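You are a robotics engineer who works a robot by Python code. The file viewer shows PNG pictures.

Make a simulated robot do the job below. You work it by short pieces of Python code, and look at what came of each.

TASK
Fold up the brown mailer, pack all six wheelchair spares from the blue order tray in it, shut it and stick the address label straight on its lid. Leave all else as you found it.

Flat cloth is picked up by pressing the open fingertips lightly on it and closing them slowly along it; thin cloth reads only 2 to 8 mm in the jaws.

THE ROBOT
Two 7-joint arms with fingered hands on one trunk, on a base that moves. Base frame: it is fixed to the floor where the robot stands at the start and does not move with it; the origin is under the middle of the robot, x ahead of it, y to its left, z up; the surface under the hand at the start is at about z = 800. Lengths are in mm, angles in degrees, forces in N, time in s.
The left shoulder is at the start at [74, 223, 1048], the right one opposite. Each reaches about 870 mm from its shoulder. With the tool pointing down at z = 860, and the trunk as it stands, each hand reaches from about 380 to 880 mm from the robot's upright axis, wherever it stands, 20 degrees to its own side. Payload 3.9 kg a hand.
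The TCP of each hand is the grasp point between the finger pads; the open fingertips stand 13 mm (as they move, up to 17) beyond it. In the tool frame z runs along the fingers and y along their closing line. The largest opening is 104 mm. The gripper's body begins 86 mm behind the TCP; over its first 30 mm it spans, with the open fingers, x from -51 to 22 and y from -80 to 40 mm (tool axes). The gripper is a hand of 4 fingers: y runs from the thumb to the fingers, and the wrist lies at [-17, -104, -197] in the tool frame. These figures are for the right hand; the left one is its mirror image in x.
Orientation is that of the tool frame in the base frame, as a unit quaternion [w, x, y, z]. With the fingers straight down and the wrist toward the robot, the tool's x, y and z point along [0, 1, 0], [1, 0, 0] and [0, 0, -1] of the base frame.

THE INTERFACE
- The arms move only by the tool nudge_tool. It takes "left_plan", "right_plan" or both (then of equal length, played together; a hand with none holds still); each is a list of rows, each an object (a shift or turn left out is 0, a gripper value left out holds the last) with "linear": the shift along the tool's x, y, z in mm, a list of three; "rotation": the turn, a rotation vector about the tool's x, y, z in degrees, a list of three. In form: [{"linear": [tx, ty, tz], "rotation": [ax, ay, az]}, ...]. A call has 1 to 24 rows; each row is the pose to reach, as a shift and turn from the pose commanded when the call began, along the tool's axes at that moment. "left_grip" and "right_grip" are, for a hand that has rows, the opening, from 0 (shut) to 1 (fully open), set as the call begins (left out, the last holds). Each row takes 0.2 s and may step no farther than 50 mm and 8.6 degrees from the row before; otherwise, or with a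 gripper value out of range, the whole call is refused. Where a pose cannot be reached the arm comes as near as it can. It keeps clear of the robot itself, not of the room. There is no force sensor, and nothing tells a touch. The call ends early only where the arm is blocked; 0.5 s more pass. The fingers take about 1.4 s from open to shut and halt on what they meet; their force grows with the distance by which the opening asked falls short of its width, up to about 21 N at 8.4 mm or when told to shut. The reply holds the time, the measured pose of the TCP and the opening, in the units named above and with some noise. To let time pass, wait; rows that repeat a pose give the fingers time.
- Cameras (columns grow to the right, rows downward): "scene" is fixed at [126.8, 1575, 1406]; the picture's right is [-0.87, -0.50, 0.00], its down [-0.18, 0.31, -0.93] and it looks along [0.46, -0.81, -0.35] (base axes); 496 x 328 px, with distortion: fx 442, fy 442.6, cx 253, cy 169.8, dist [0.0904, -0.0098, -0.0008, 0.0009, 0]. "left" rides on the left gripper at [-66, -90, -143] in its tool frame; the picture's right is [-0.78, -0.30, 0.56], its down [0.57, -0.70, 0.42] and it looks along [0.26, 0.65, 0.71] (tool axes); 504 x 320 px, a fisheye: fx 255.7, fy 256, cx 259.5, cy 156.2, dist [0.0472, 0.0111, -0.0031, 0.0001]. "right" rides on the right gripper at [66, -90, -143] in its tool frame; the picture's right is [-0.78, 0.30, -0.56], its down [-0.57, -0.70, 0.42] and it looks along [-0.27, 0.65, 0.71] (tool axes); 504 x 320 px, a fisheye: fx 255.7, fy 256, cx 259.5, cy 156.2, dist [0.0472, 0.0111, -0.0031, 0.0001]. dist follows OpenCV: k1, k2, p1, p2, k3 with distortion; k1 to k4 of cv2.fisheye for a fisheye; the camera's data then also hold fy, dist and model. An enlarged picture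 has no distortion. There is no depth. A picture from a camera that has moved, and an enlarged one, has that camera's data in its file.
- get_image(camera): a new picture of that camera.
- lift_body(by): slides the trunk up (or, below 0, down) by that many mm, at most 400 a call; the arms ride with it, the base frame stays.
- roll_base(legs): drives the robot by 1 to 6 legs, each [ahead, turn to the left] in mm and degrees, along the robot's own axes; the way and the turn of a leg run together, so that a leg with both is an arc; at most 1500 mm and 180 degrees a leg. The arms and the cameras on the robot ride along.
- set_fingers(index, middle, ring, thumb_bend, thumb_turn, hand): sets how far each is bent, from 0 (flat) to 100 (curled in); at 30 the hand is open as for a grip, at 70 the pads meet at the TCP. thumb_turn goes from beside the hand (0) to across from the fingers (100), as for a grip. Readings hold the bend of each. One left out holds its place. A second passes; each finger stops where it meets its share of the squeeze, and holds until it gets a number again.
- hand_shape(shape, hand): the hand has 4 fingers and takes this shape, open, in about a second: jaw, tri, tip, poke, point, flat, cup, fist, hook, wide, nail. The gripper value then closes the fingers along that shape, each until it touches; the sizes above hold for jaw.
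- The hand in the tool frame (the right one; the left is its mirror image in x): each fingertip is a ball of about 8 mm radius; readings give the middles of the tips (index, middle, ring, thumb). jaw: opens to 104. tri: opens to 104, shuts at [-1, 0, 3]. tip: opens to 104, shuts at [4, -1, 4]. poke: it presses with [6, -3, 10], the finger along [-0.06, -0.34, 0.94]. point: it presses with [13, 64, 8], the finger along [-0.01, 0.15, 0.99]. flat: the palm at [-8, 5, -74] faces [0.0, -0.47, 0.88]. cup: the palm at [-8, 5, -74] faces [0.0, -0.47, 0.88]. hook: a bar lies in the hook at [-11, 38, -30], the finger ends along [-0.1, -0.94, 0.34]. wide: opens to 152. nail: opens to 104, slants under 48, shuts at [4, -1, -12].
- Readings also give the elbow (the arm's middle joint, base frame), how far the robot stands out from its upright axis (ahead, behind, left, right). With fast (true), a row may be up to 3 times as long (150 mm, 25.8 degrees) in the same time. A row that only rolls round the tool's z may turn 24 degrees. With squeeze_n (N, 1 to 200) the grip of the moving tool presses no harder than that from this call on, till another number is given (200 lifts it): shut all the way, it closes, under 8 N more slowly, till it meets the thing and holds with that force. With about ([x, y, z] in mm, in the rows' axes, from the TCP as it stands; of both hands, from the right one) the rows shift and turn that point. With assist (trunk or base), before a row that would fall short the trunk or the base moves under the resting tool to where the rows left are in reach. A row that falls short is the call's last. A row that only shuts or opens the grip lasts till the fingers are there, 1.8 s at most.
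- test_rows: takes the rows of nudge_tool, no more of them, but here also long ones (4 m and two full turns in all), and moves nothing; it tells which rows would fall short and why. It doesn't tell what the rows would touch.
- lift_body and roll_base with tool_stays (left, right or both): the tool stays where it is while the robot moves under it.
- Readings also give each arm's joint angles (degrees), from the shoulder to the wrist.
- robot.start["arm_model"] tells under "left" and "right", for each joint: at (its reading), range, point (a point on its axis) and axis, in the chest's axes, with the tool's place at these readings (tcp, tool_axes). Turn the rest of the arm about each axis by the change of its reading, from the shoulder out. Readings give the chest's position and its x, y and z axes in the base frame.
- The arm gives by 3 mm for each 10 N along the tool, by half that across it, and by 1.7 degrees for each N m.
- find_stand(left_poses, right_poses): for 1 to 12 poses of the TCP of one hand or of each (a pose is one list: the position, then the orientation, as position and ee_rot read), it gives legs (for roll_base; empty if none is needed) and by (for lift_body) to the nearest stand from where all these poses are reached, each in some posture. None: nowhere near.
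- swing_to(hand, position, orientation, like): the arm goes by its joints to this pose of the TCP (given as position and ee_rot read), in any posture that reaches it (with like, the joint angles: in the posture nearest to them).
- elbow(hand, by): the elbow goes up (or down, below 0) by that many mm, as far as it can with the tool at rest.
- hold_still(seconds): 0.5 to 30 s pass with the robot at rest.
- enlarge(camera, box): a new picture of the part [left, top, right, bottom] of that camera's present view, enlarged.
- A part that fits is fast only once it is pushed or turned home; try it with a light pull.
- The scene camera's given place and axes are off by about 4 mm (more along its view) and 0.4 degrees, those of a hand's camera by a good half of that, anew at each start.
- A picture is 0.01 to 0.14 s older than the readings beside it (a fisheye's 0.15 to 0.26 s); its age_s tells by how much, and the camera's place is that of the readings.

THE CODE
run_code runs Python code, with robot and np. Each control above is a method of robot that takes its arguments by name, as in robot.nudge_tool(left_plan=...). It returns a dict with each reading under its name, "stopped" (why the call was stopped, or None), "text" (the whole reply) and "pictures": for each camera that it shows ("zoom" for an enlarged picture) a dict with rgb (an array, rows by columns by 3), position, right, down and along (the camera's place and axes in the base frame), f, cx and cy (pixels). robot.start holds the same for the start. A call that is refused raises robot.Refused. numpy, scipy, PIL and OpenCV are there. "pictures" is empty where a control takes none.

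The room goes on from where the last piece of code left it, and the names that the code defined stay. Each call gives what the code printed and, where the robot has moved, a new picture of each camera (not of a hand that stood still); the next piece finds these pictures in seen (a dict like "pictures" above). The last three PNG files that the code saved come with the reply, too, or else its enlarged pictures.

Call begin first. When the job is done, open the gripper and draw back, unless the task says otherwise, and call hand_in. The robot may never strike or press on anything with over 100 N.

Request:
begin()

```text
The code runs in /workdir/runs/start0.
t: 0.0
left_position: [415.3, 383.6, 1051.5]
left_ee_rot: [0.0, 0.707, 0.707, 0.0]
left_grip_width: 103.8
left_shape: jaw
left_bend: [30.0, 30.0, 30.0, 30.0, 98.0]
left_fingertips: [[-12.7, 58.8, 3.3], [11.2, 60.4, 3.7], [34.6, 59.9, -0.6], [0.1, -59.7, 1.4]]
left_joint angles: [11.9, 66.5, 37.8, 134.0, 79.4, -112.5, 32.1]
left_elbow: [129.4, 496.7, 957.4]
right_position: [603.4, -1.4, 1041.8]
right_ee_rot: [0.0, 0.707, 0.707, 0.0]
right_grip_width: 103.7
right_shape: jaw
right_bend: [30.0, 30.0, 30.0, 30.0, 98.0]
right_fingertips: [[12.0, 58.6, 3.2], [-11.3, 60.5, 4.0], [-34.9, 59.2, 0.3], [-0.1, -59.6, 1.4]]
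right_joint angles: [76.5, 29.7, -40.1, 99.5, 46.7, -108.6, 63.0]
right_elbow: [376.1, -273.7, 1030.1]
trunk travel left (down, up): [-500.0, 440.0]
robot x, y, heading: [-2.1, 2.0, 0.1]
stands out: [681.0, 235.0, 570.0, 343.0]
chest position: [-0.0, -0.7, 1047.1]
chest axes: [[1.0, 0.0, -0.0002], [0.0, 1.0, -0.0001], [0.0002, 0.0001, 1.0]]
at 0 s; pictures: scene, right, left
```

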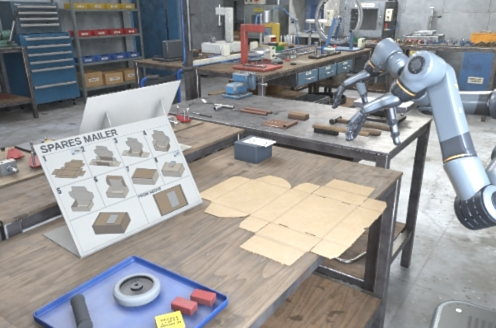

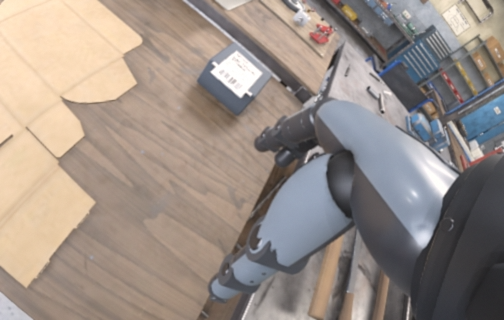

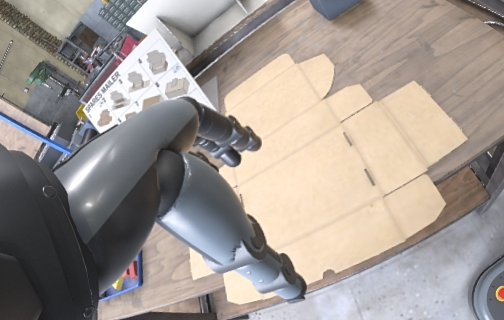

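```python
print(robot.start.keys())
print(robot.start['arm_model'])
for k,v in robot.start['pictures'].items():
    print(k,{a:b for a,b in v.items() if a!='rgb'})
r=robot.enlarge(camera='scene',box=[25,115,210,260])
r=robot.enlarge(camera='scene',box=[190,160,400,280])
r=robot.enlarge(camera='scene',box=[20,240,240,328])
```

```text
dict_keys(['stopped', 'text', 't', 'left_position', 'left_ee_rot', 'left_grip_width', 'left_shape', 'left_bend', 'left_fingertips', 'left_joint angles', 'left_elbow', 'right_position', 'right_ee_rot', 'right_grip_width', 'right_shape', 'right_bend', 'right_fingertips', 'right_joint angles', 'right_elbow', 'trunk travel left (down, up)', 'robot x, y, heading', 'stands out', 'chest position', 'chest axes', 'pictures', 'arm_model'])
{'left': {'at': [11.9, 66.53, 37.8, 134.01, 79.42, -112.55, 32.14], 'range': [[-66.0, 170.0], [-23.0, 147.0], [-147.0, 147.0], [2.0, 144.0], [-164.0, 164.0], [-115.0, 115.0], [-172.0, 172.0]], 'point': [[69.8, 153.4, 0.1], [74.1, 222.8, 0.5], [85.7, 302.0, -32.8], [133.1, 492.8, -89.6], [193.0, 462.8, 1.5], [310.3, 401.1, 201.3], [343.4, 401.1, 157.4]], 'axis': [[0.0, -0.9553, -0.2957], [0.9785, -0.061, 0.1972], [-0.1345, -0.9131, 0.3848], [0.7234, -0.3559, -0.5916], [-0.3936, 0.4914, -0.7769], [-0.4248, -0.8467, -0.3204], [-0.602, -0.0001, 0.7985]], 'slides': [False, False, False, False, False, False, False], 'tcp': [414.8, 384.3, 4.8], 'tool_axes': [[0.0, 1.0, 0.0001], [1.0, 0.0, 0.0002], [0.0002, 0.0001, -1.0]]}, 'right': {'at': [76.55, 29.67, -40.05, 99.51, 46.7, -108.58, 63.02], 'range': [[-66.0, 170.0], [-23.0, 147.0], [-147.0, 147.0], [2.0, 144.0], [-164.0, 164.0], [-115.0, 115.0], [-172.0, 172.0]], 'point': [[69.8, -153.7, 0.1], [89.8, -218.5, 15.1], [172.2, -242.3, 1.8], [373.7, -273.5, -14.4], [419.8, -185.4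, 39.5], [498.8, -17.6, 191.5], [531.9, -17.6, 147.6]], 'axis': [[0.0, -0.9554, 0.2954], [-0.2325, -0.2873, -0.9292], [0.9496, -0.2735, -0.153], [-0.0113, -0.5178, 0.8555], [0.152, 0.8447, 0.5132], [0.7116, -0.454, 0.5363], [0.6018, -0.0003, -0.7987]], 'slides': [False, False, False, False, False, False, False], 'tcp': [603.2, -0.8, -5.1], 'tool_axes': [[0.0004, 1.0, 0.0], [1.0, -0.0004, -0.0001], [-0.0001, 0.0, -1.0]]}}
scene {'position': array([ 126.8, 1575. , 1406. ]), 'right': array([-0.8686, -0.4955,  0.    ]), 'down': array([-0.1759,  0.3084, -0.9349]), 'along': array([ 0.4632, -0.8121, -0.355 ]), 'f': 442.0, 'cx': 253.0, 'cy': 169.8, 'fy': 442.6, 'dist': array([ 0.0904, -0.0098, -0.0008,  0.0009,  0.    ]), 'model': 'radial', 'age_s': 0.026}
right {'position': array([ 513.8,   64.8, 1186. ]), 'right': array([ 0.2953, -0.7761,  0.5572]), 'down': array([-0.701 , -0.5723, -0.4255]), 'along': array([ 0.6491, -0.2649, -0.7131]), 'f': 255.7, 'cx': 259.5, 'cy': 156.2, 'fy': 256.0, 'dist': array([ 0.0472,  0.0111, -0.0031,  0.0001]), 'model': 'fisheye', 'age_s': 0.16}
left {'position': array([ 324.9,  318.3, 1195.9]), 'right': array([-0.2967, -0.7764, -0.5561]), 'down': array([-0.7017,  0.5722, -0.4246]), 'along': array([ 0.6478,  0.2641, -0.7145]), 'f': 255.7, 'cx': 259.5, 'cy': 156.2, 'fy': 256.0, 'dist': array([ 0.0472,  0.0111, -0.0031,  0.0001]), 'model': 'fisheye', 'age_s': 0.216}
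at 0 s; pictures: 002_zoom.png, 003_zoom.png, 004_zoom.png
```

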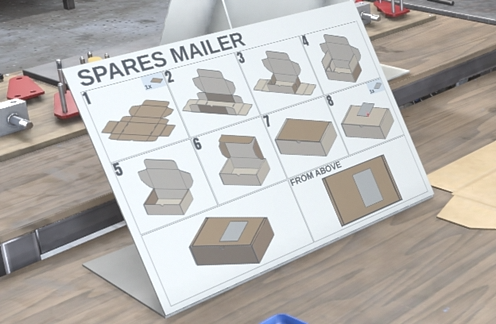

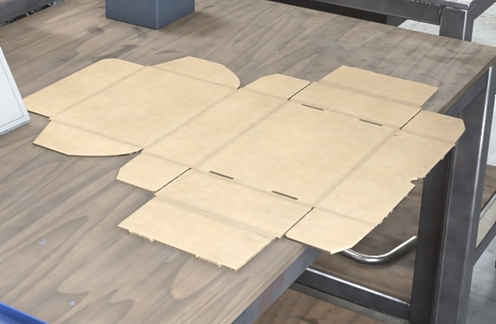

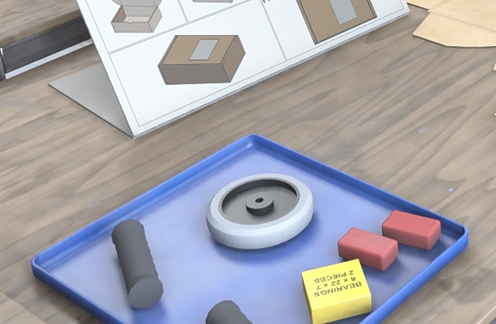

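```python
from PIL import Image
import cv2
def up(p,name,s=2):
    im=Image.fromarray(p['rgb']); im=im.resize((im.width*s,im.height*s),Image.LANCZOS); im.save(name)
r=robot.enlarge(camera='scene',box=[48,135,128,188]); up(r['pictures']['zoom'],'a.png')
r=robot.enlarge(camera='scene',box=[105,120,185,173]); up(r['pictures']['zoom'],'b.png')
r=robot.enlarge(camera='scene',box=[60,165,190,240]); up(r['pictures']['zoom'],'c.png')
print({a:b for a,b in r['pictures']['zoom'].items() if a!='rgb'})
```

```text
{'position': array([ 126.8, 1575. , 1406. ]), 'right': array([-0.8686, -0.4955,  0.    ]), 'down': array([-0.1759,  0.3084, -0.9349]), 'along': array([ 0.4632, -0.8121, -0.355 ]), 'f': 1722.3, 'cx': 740.7, 'cy': 35.2, 'age_s': 0.026}
at 0 s; pictures: a.png, b.png, c.png
```

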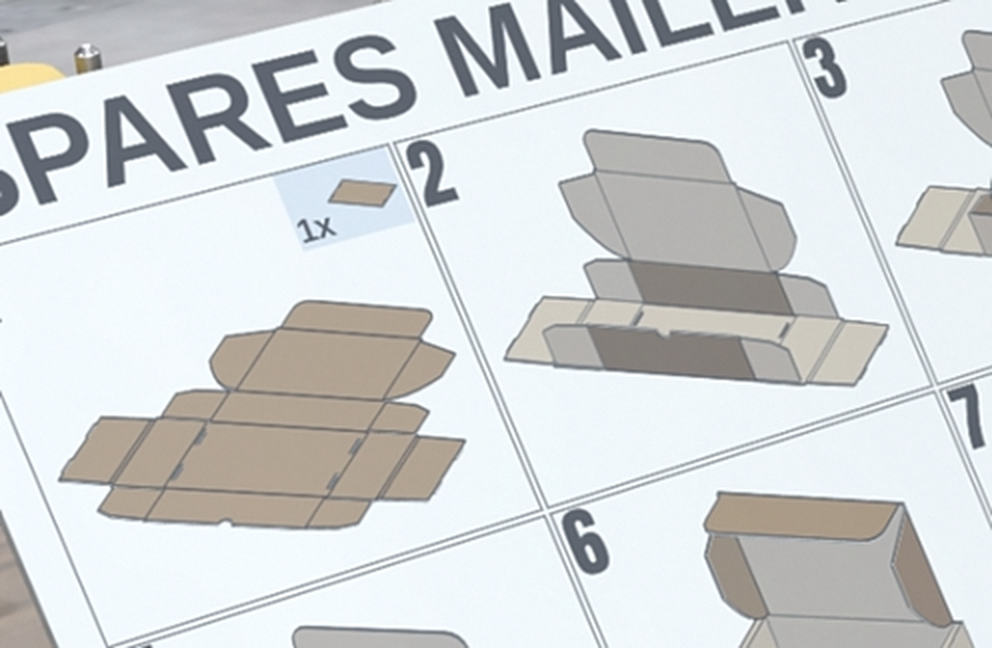

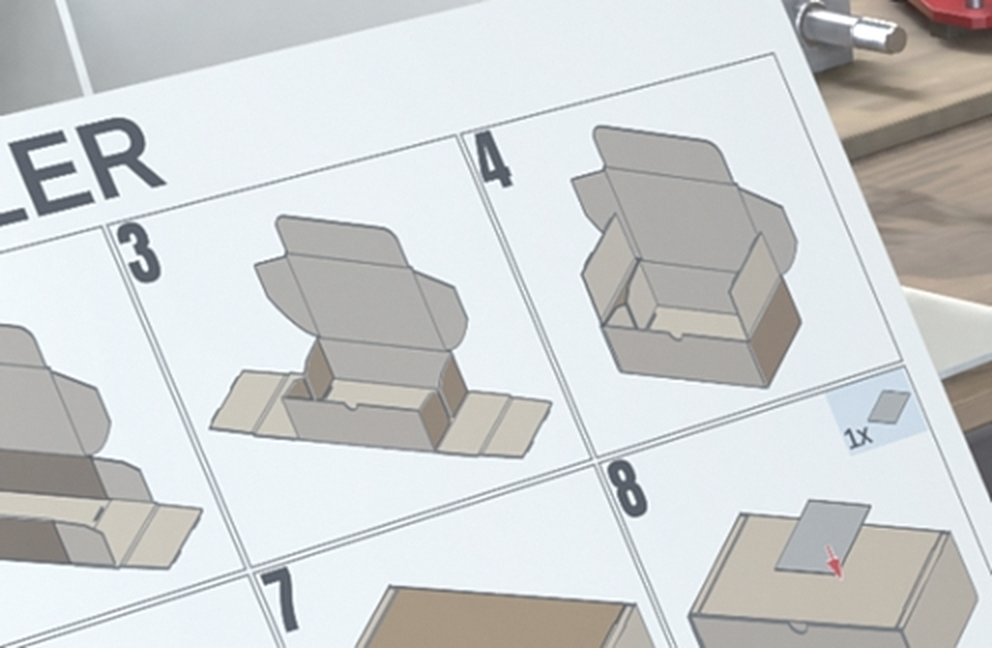

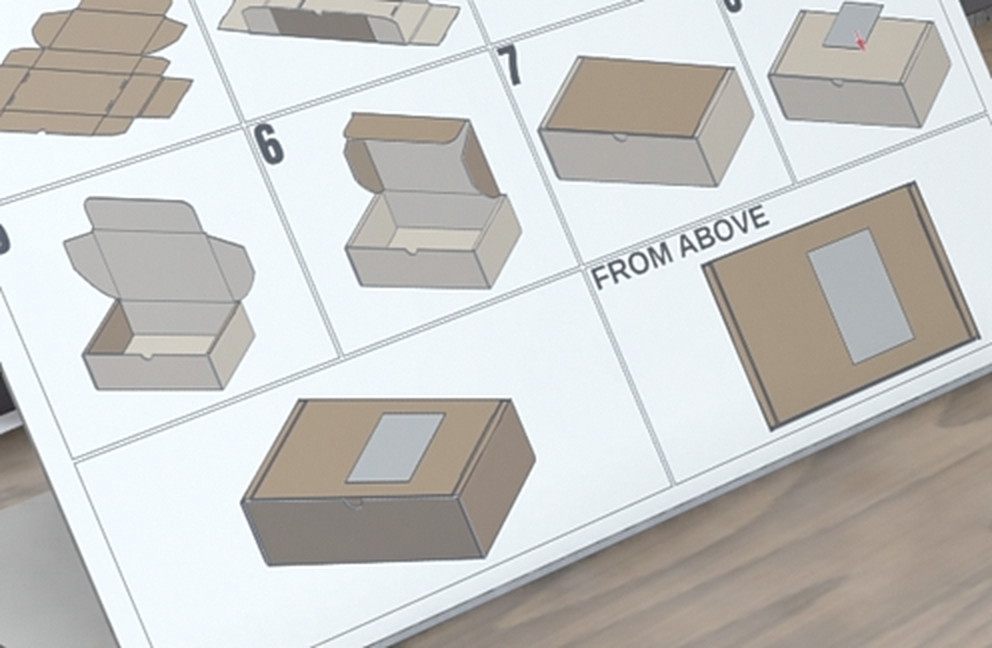

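```python
from scipy.spatial.transform import Rotation as Rot
from PIL import ImageDraw
np.set_printoptions(precision=1,suppress=True,linewidth=160)
def camR(c): return np.array([c['right'],c['down'],c['along']],float)
def proj(c,P):
    P=np.asarray(P,float); sh=P.shape[:-1]; P=P.reshape(-1,3)
    q=(P-np.array(c['position']))@camR(c).T
    m=c.get('model'); f=c['f']; fy=c.get('fy',f)
    if m=='fisheye':
        r=np.hypot(q[:,0],q[:,1]); th=np.arctan2(r,q[:,2]); k=c['dist']
        td=th*(1+k[0]*th**2+k[1]*th**4+k[2]*th**6+k[3]*th**8)
        s=td/np.maximum(r,1e-9); x=q[:,0]*s; y=q[:,1]*s
    else:
        x=q[:,0]/q[:,2]; y=q[:,1]/q[:,2]
        if m=='radial':
            k1,k2,p1,p2,k3=c['dist']; r2=x*x+y*y; rad=1+k1*r2+k2*r2**2+k3*r2**3
            x,y=x*rad+2*p1*x*y+p2*(r2+2*x*x), y*rad+p1*(r2+2*y*y)+2*p2*x*y
        bad=q[:,2]<=0; x=np.where(bad,-99,x)
    return np.stack([f*x+c['cx'],fy*y+c['cy']],-1).reshape(sh+(2,))
def ray(c,uv):
    m=c.get('model'); f=c['f']; fy=c.get('fy',f)
    K=np.array([[f,0,c['cx']],[0,fy,c['cy']],[0,0,1.]]); p=np.array(uv,float).reshape(1,1,2)
    if m=='fisheye':
        x=(uv[0]-c['cx'])/f; y=(uv[1]-c['cy'])/fy; td=np.hypot(x,y); th=td; k=c['dist']
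        for i in range(20): th=td/(1+k[0]*th**2+k[1]*th**4+k[2]*th**6+k[3]*th**8)
        d=np.array([x/td*np.sin(th),y/td*np.sin(th),np.cos(th)])
    else:
        if m=='radial': n=cv2.undistortPoints(p,K,np.array(c['dist'],float))[0,0]
        else: n=[(uv[0]-c['cx'])/f,(uv[1]-c['cy'])/fy]
        d=np.array([n[0],n[1],1.])
    d=np.linalg.solve(camR(c),d); return d/np.linalg.norm(d)
def onz(c,uv,z):
    d=ray(c,uv); p=np.array(c['position'],float); return p+d*(z-p[2])/d[2]
def tri(*obs):
    A=np.zeros((3,3)); b=np.zeros(3)
    for c,uv in obs:
        d=ray(c,uv); M=np.eye(3)-np.outer(d,d); A+=M; b+=M@np.array(c['position'])
    P=np.linalg.solve(A,b)
    return P,[float(np.round(np.linalg.norm(np.cross(ray(c,uv),P-np.array(c['position']))),1)) for c,uv in obs]
def ortho(c,x0,x1,y0,y1,z,s=1.5,grid=50,name=None):
    # up = +x, left = +y
    H=int((x1-x0)*s); W=int((y1-y0)*s)
    X=x1-(np.arange(H)+.5)/s; Y=y1-(np.arange(W)+.5)/s
    P=np.stack([np.repeat(X[:,None],W,1),np.repeat(Y[None],H,0),np.full((H,W),float(z))],-1)
    uv=proj(c,P).astype(np.float32)
    im=cv2.remap(np.ascontiguousarray(c['rgb']),uv[...,0],uv[...,1],cv2.INTER_CUBIC)
    im=Image.fromarray(im); d=ImageDraw.Draw(im,'RGBA')
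    if grid:
        for x in np.arange(np.ceil(x0/grid)*grid,x1,grid):
            d.line([(0,(x1-x)*s),(W,(x1-x)*s)],fill=(0,0,255,60)); d.text((2,(x1-x)*s),str(int(x)),fill=(255,0,0,255))
        for y in np.arange(np.ceil(y0/grid)*grid,y1,grid):
            d.line([((y1-y)*s,0),((y1-y)*s,H)],fill=(0,0,255,60)); d.text(((y1-y)*s+1,2),str(int(y)),fill=(255,0,0,255))
    if name: im.save(name)
    return im
S=robot.start['pictures']
ortho(S['scene'],300,1200,-300,1100,800,0.8,100,'a.png')
ortho(S['left'],300,1000,-100,700,800,1.2,50,'b.png')
ortho(S['right'],300,1100,-300,500,800,1.2,50,'c.png')
```

```text
at 0 s; pictures: a.png, b.png, c.png
```

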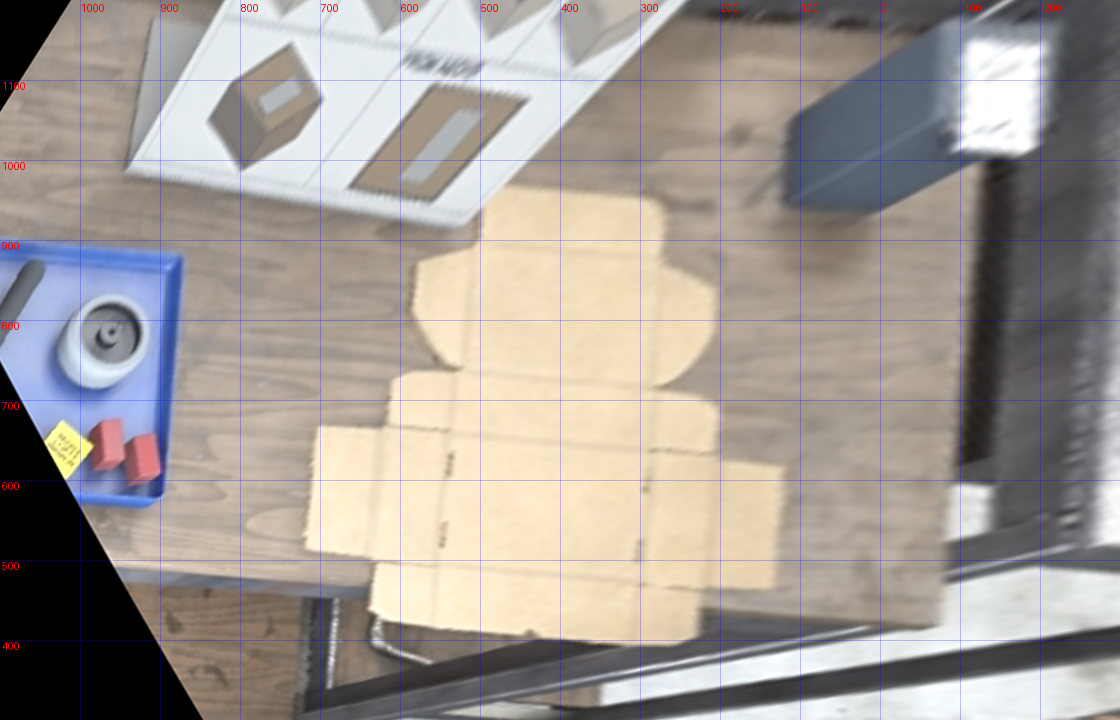

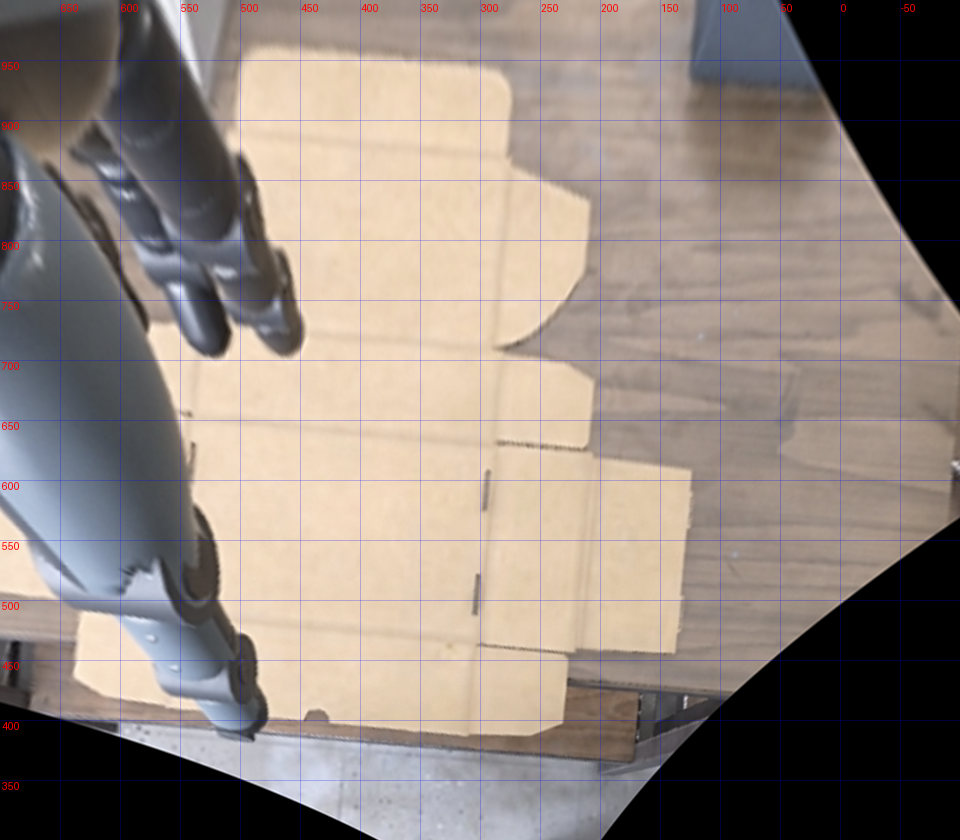

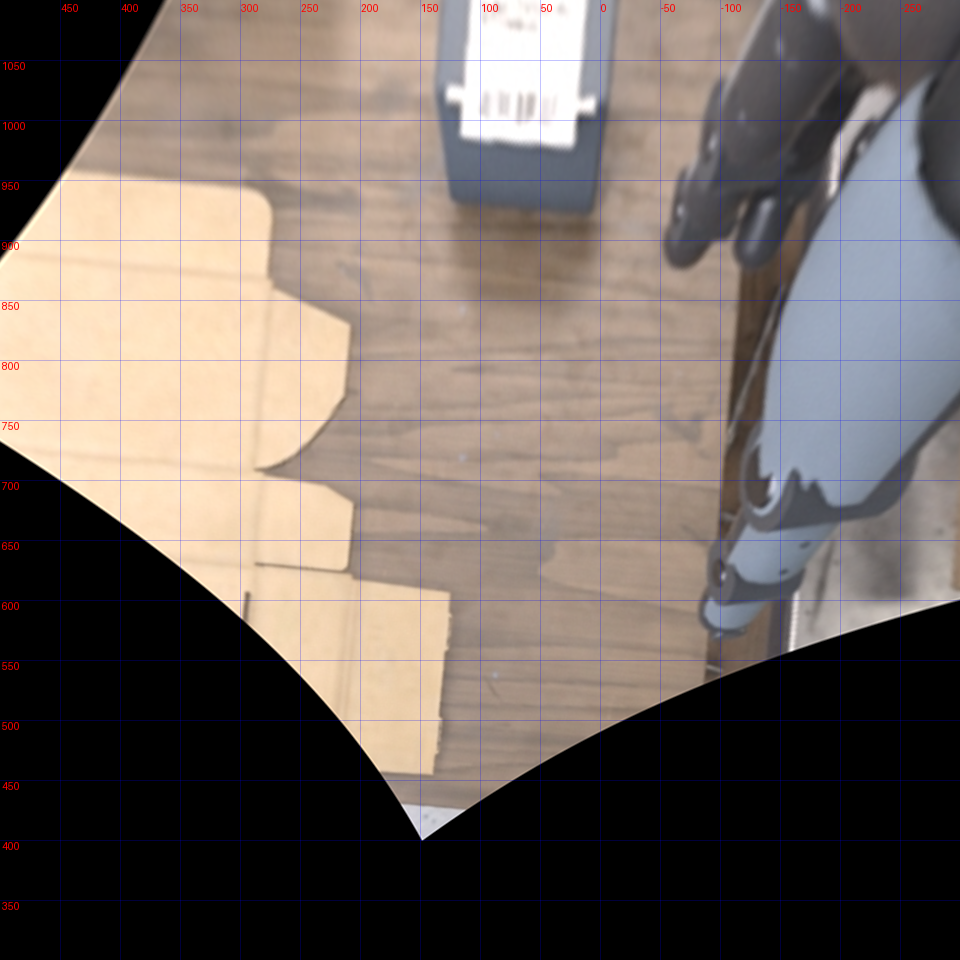

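```python
r=robot.enlarge(camera='left',box=[320,70,480,230]); z1=r['pictures']['zoom']; up(z1,'a.png')
r=robot.enlarge(camera='right',box=[180,35,290,125]); z2=r['pictures']['zoom']; up(z2,'b.png')
r=robot.enlarge(camera='scene',box=[220,125,290,171]); z3=r['pictures']['zoom']; up(z3,'c.png')
print(z1['rgb'].shape,z2['rgb'].shape)
```

```text
(504, 504, 3) (504, 504, 3)
at 0 s; pictures: a.png, b.png, c.png
```

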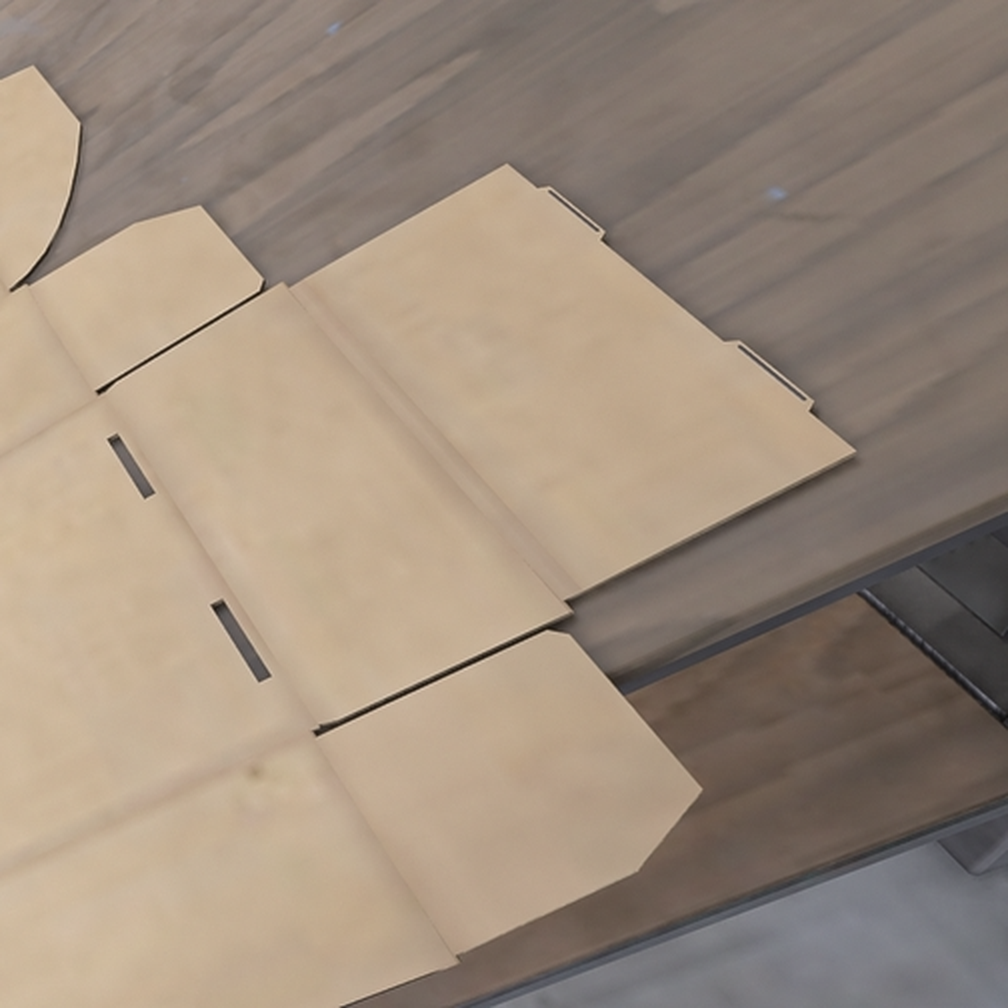

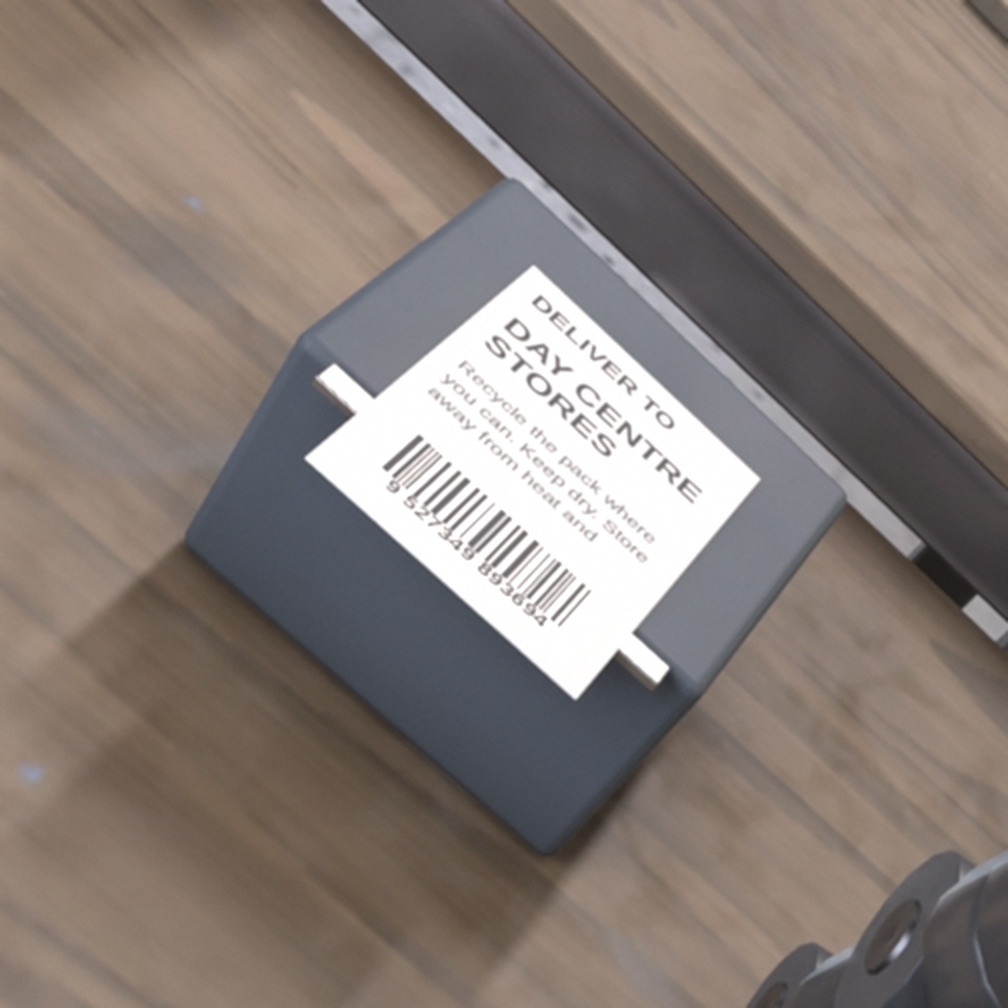

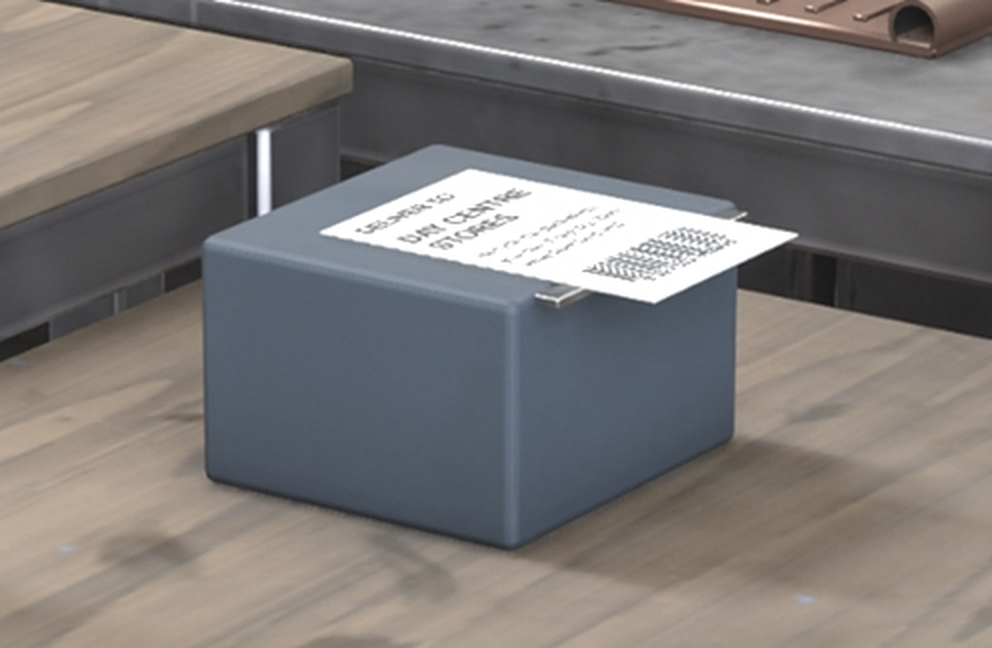

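```python
LAST={'r':robot.start}
def q2R(q): return Rot.from_quat([q[1],q[2],q[3],q[0]]).as_matrix()
def R2q(R):
    q=Rot.from_matrix(R).as_quat(); return [float(q[3]),float(q[0]),float(q[1]),float(q[2])]
def meas(h,r=None):
    r=r or LAST['r']; return np.array(r[h+'_position'],float),q2R(r[h+'_ee_rot'])
CMD={h:meas(h) for h in ('left','right')}
def sync(h=None):
    for k in ([h] if h else ['left','right']): CMD[k]=meas(k)
def keep(r):
    if 'left_position' in r and 'right_position' in r: LAST['r']=r
    if r.get('stopped'): print('STOPPED:',r['stopped'])
    return r
def tiles(cam,boxes):
    return [robot.enlarge(camera=cam,box=list(b))['pictures']['zoom'] for b in boxes]
def mosaic(cs,x0,x1,y0,y1,z,s=1.5,grid=50,name=None):
    H=int((x1-x0)*s); W=int((y1-y0)*s)
    X=x1-(np.arange(H)+.5)/s; Y=y1-(np.arange(W)+.5)/s
    P=np.stack([np.repeat(X[:,None],W,1),np.repeat(Y[None],H,0),np.full((H,W),float(z))],-1)
    out=np.zeros((H,W,3),np.uint8)
    for c in cs:
        uv=proj(c,P).astype(np.float32); h,w=c['rgb'].shape[:2]
        ok=(uv[...,0]>1)&(uv[...,0]<w-2)&(uv[...,1]>1)&(uv[...,1]<h-2)
        im=cv2.remap(np.ascontiguousarray(c['rgb']),uv[...,0],uv[...,1],cv2.INTER_CUBIC); out[ok]=im[ok]
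    im=Image.fromarray(out); d=ImageDraw.Draw(im,'RGBA')
    if grid:
        for x in np.arange(np.ceil(x0/grid)*grid,x1,grid):
            d.line([(0,(x1-x)*s),(W,(x1-x)*s)],fill=(0,0,255,50)); d.text((2,(x1-x)*s),str(int(x)),fill=(255,0,0,255))
        for y in np.arange(np.ceil(y0/grid)*grid,y1,grid):
            d.line([((y1-y)*s,0),((y1-y)*s,H)],fill=(0,0,255,50)); d.text(((y1-y)*s+1,2),str(int(y)),fill=(255,0,0,255))
    if name: im.save(name)
    return im
T=tiles('left',[(200,40,360,200),(180,160,340,320),(320,160,480,320),(320,60,480,220)])
mosaic([S['left']]+T,370,980,100,730,802,1.7,50,'a.png')
r=robot.enlarge(camera='scene',box=[235,205,325,270]); up(r['pictures']['zoom'],'b.png')
r=robot.enlarge(camera='scene',box=[195,170,285,230]); up(r['pictures']['zoom'],'c.png')
print(r['text'])
```

```text
5.42 times; it has an f, cx and cy of its own
at 0 s; pictures: a.png, b.png, c.png
```

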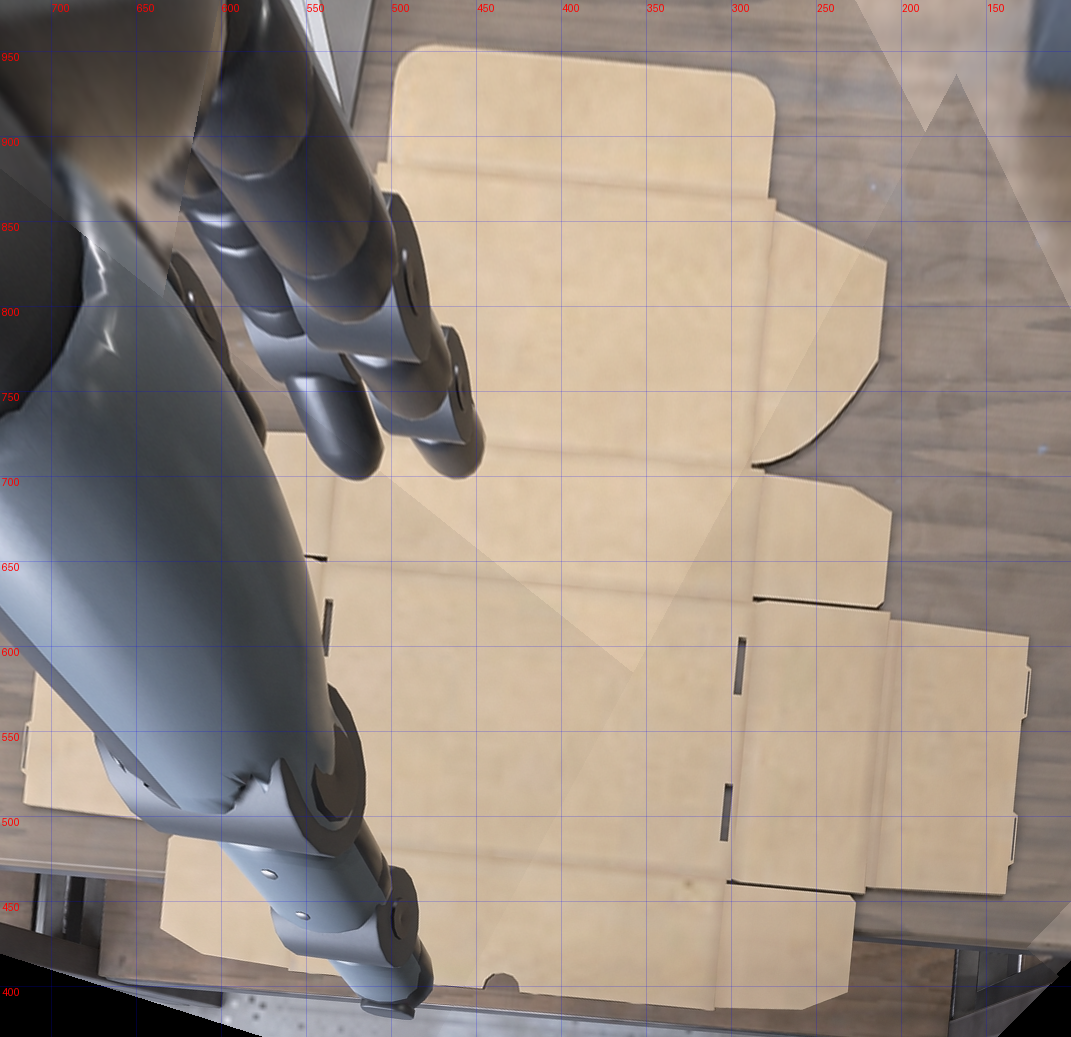

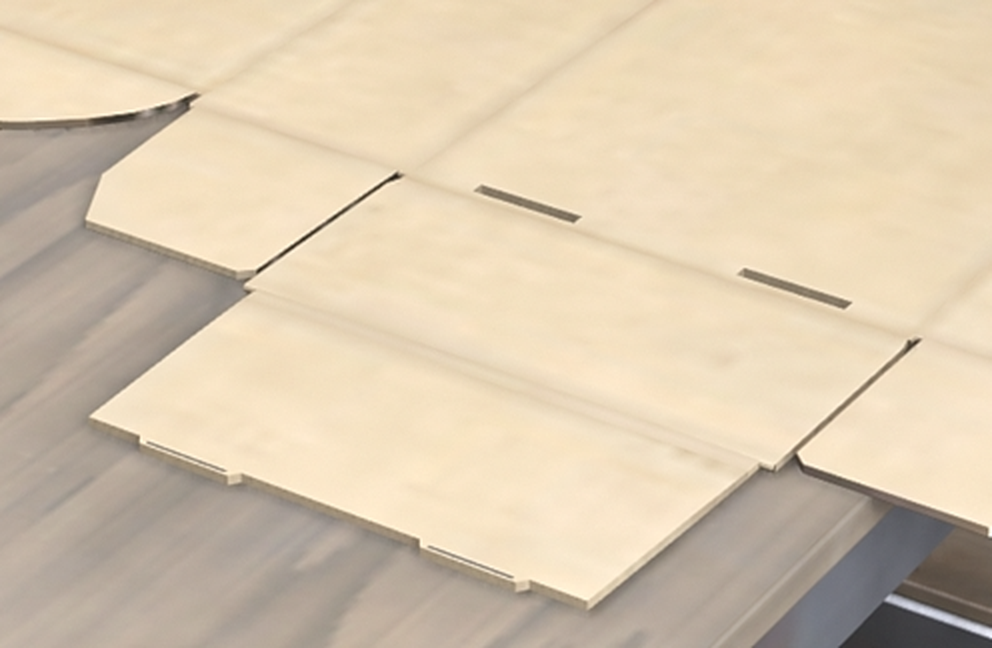

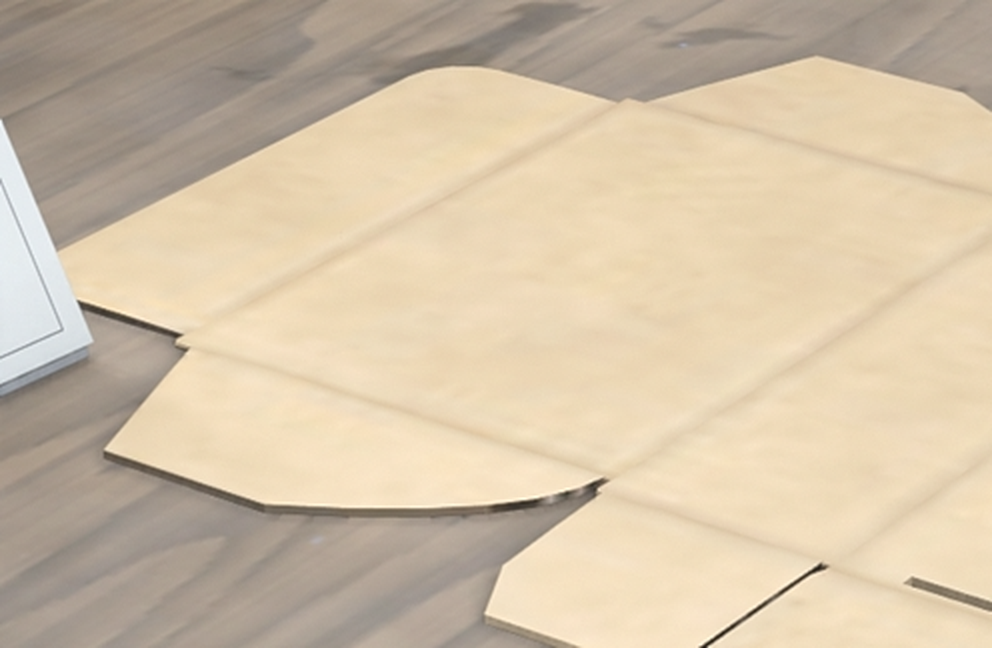

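```python
FT={}
for b in [0,15,30,45,60,70,85,100]:
    r=keep(robot.set_fingers(index=b,middle=b,ring=b,thumb_bend=0,thumb_turn=0,hand='right'))
    r=keep(robot.hold_still(seconds=0.5))
    FT[b]=r['right_fingertips']; print(b,r['right_bend'],r['right_fingertips'])
r=keep(robot.set_fingers(index=0,middle=0,ring=0,hand='right'))
TH={}
for tt in [0,50,100]:
    for b in [0,30,50,70,100]:
        r=keep(robot.set_fingers(thumb_bend=b,thumb_turn=tt,hand='right'))
        r=keep(robot.hold_still(seconds=0.5))
        TH[(tt,b)]=r['right_fingertips'][3]; print(tt,b,r['right_bend'],r['right_fingertips'][3])
for sh in ['poke','point','flat','hook','tip','wide','nail']:
    r=keep(robot.hand_shape(shape=sh,hand='right')); r=keep(robot.hold_still(seconds=0.5))
    print(sh,r['right_bend'],r['right_fingertips'],r['right_grip_width'])
```

```text
0 [11.0, 2.0, 0.0, 4.0, 56.0] [[15.2, 83.3, -10.7], [-11.6, 103.0, -16.8], [-39.2, 96.8, -23.2], [61.2, -74.7, -23.3]]
15 [14.0, 15.0, 15.0, 3.0, 9.0] [[15.0, 78.8, -8.4], [-10.7, 84.0, -3.2], [-37.3, 80.2, -8.9], [104.2, -52.8, -78.2]]
30 [33.0, 30.0, 30.0, 6.0, 0.0] [[11.8, 56.4, 3.4], [-11.4, 60.2, 4.6], [-35.1, 59.6, 1.0], [108.1, -43.7, -88.5]]
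45 [45.0, 45.0, 45.0, 6.0, 0.0] [[10.8, 40.2, 3.9], [-11.3, 41.0, 3.5], [-33.1, 40.3, -0.7], [108.1, -43.7, -88.5]]
60 [60.0, 60.0, 60.0, 5.0, 0.0] [[8.8, 20.5, 4.5], [-11.3, 20.8, 4.0], [-30.9, 20.4, -0.5], [107.1, -45.2, -88.4]]
70 [70.0, 70.0, 69.0, 5.0, 0.0] [[7.5, 8.1, 4.8], [-10.6, 7.9, 4.4], [-29.9, 7.9, 1.0], [107.1, -45.2, -88.4]]
85 [78.0, 81.0, 81.0, 5.0, 0.0] [[5.6, -9.2, -9.9], [-11.3, -11.7, -17.4], [-28.9, -14.2, -19.1], [107.1, -45.2, -88.4]]
100 [86.0, 93.0, 92.0, 5.0, 0.0] [[5.8, -17.3, -28.5], [-11.2, -17.1, -44.5], [-28.1, -21.4, -46.2], [107.1, -45.2, -88.4]]
0 0 [23.0, 32.0, 36.0, 4.0, 0.0] [107.1, -45.2, -88.4]
0 30 [0.0, 7.0, 5.0, 36.0, 0.0] [108.1, -30.1, -80.1]
0 50 [0.0, 0.0, 0.0, 47.0, 0.0] [100.6, -7.7, -70.6]
0 70 [0.0, 0.0, 0.0, 73.0, 0.0] [90.7, 16.3, -59.9]
0 100 [0.0, 0.0, 0.0, 100.0, 0.0] [42.0, 41.1, -53.4]
50 0 [0.0, 0.0, 0.0, 23.0, 40.0] [81.4, -61.8, -34.7]
50 30 [0.0, 0.0, 0.0, 32.0, 49.0] [71.7, -56.6, -21.2]
50 50 [0.0, 0.0, 0.0, 32.0, 50.0] [70.6, -51.1, -18.1]
50 70 [0.0, 0.0, 0.0, 41.0, 51.0] [60.6, -9.4, -12.2]
50 100 [0.0, 0.0, 0.0, 100.0, 51.0] [31.9, 34.8, -37.4]
100 0 [0.0, 0.0, 0.0, 15.0, 92.0] [6.8, -75.5, -5.5]
100 30 [0.0, 0.0, 0.0, 31.0, 97.0] [1.7, -60.6, 0.8]
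100 50 [0.0, 0.0, 0.0, 32.0, 100.0] [-2.7, -53.7, 1.8]
100 70 [0.0, 0.0, 0.0, 32.0, 100.0] [-2.2, -22.4, 6.4]
100 100 [0.0, 0.0, 0.0, 11.0, 100.0] [3.2, 6.3, 1.0]
poke [74.0, 93.0, 95.0, 100.0, 85.0] [[5.5, -9.6, -1.4], [-11.0, -3.7, -44.6], [-30.4, -7.5, -53.7], [17.3, -0.3, -33.8]] 0.2
point [29.0, 100.0, 100.0, 100.0, 86.0] [[13.0, 63.4, 0.2], [-11.2, -7.3, -55.6], [-29.8, -10.1, -60.7], [18.9, 29.7, -27.0]] 0.2
flat [0.0, 0.0, 0.0, 70.0, 0.0] [[16.3, 93.2, -20.7], [-10.8, 105.6, -19.0], [-39.6, 97.4, -24.2], [40.9, 55.8, -47.6]] 0.2
hook [59.0, 52.0, 57.0, 77.0, 14.0] [[9.6, 34.5, -16.2], [-11.5, 37.9, -9.8], [-32.0, 31.8, -15.2], [49.7, 46.7, -40.1]] 40.2
tip [32.0, 93.0, 95.0, 36.0, 97.0] [[12.5, 57.6, 3.3], [-11.2, -3.6, -46.0], [-30.3, -6.8, -53.5], [-0.4, -60.3, 1.9]] 91.2
wide [14.0, 16.0, 13.0, 0.0, 96.0] [[15.0, 82.2, -14.9], [-11.4, 83.9, -13.2], [-37.0, 82.5, -16.4], [0.3, -83.6, -13.9]] 151.7
nail [32.0, 93.0, 95.0, 29.0, 97.0] [[11.7, 58.3, 3.6], [-11.0, -4.5, -46.6], [-30.5, -6.4, -53.3], [-0.1, -60.5, 1.4]] 98.2
at 53 s; pictures: scene, right
```

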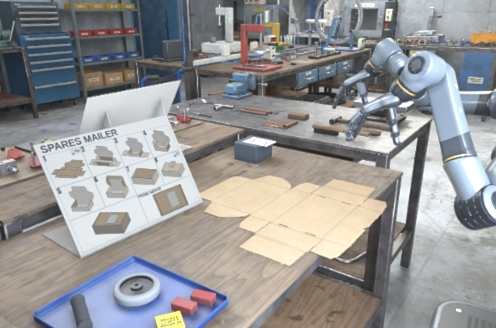

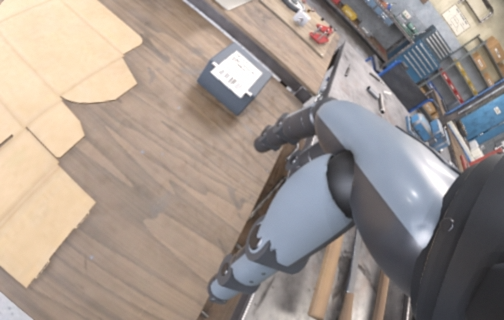

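```python
r=keep(robot.lift_body(by=150))
r=keep(robot.roll_base(legs=[[0,90],[463,0],[0,-94.6]]))
print(r['text'])
sync()
```

```text
STOPPED: stopped in leg 1: the robot was blocked (the scanner: something stands in an arm's way); the commanded pose is now the measured one
t: 63.2
left_position: [-318.0, 467.8, 1202.5]
left_ee_rot: [0.0, 0.074, 0.997, 0.0]
left_grip_width: 103.8
left_shape: jaw
left_bend: [30.0, 30.0, 30.0, 30.0, 98.0]
left_fingertips: [[-12.7, 58.8, 3.3], [11.2, 60.4, 3.7], [34.6, 59.9, -0.6], [0.1, -59.7, 1.4]]
left_joint angles: [12.2, 66.7, 37.8, 133.8, 79.6, -112.7, 32.2]
left_elbow: [-467.8, 205.8, 1108.1]
right_position: [90.0, 596.4, 1191.2]
right_ee_rot: [0.0, 0.075, 0.997, -0.001]
right_grip_width: 98.2
right_shape: nail
right_bend: [32.0, 93.0, 95.0, 29.0, 97.0]
right_fingertips: [[11.7, 58.3, 3.6], [-11.0, -4.5, -46.6], [-30.5, -6.4, -53.3], [-0.1, -60.5, 1.4]]
right_joint angles: [76.7, 29.7, -39.9, 99.4, 46.8, -108.8, 62.9]
right_elbow: [326.4, 331.0, 1180.3]
trunk travel left (down, up): [-648.0, 292.0]
robot x, y, heading: [1.2, 0.3, 81.3]
stands out: [671.0, 243.0, 570.0, 343.0]
chest position: [0.0, -0.2, 1195.1]
chest axes: [[0.1484, 0.9889, -0.0002], [-0.9889, 0.1484, -0.0001], [-0.0001, 0.0002, 1.0]]
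stopped in leg 1: the robot was blocked (the scanner: something stands in an arm's way); the commanded pose is now the measured one
at 63 s; pictures: scene, right, left
```

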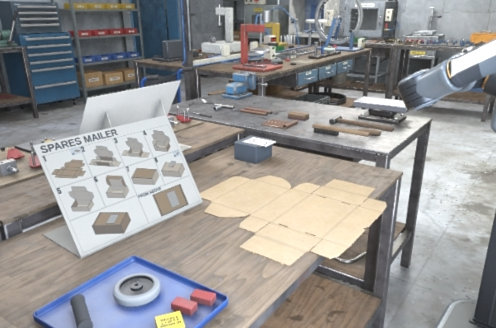

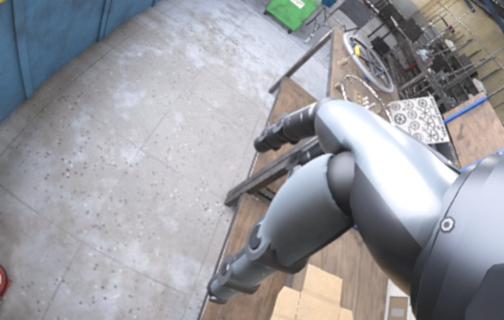

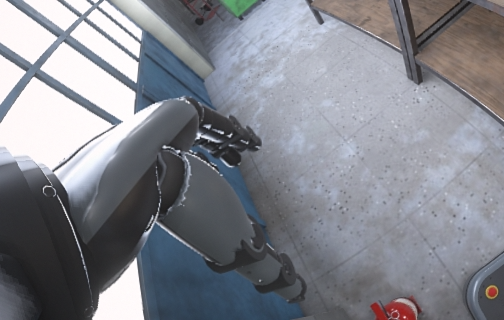

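```python
ortho(seen['left'],-1200,900,-600,2000,0,0.4,200,'a.png')
ortho(seen['right'],-1200,900,-600,2000,0,0.4,200,'b.png')
```

```text
at 63 s; pictures: a.png, b.png
```

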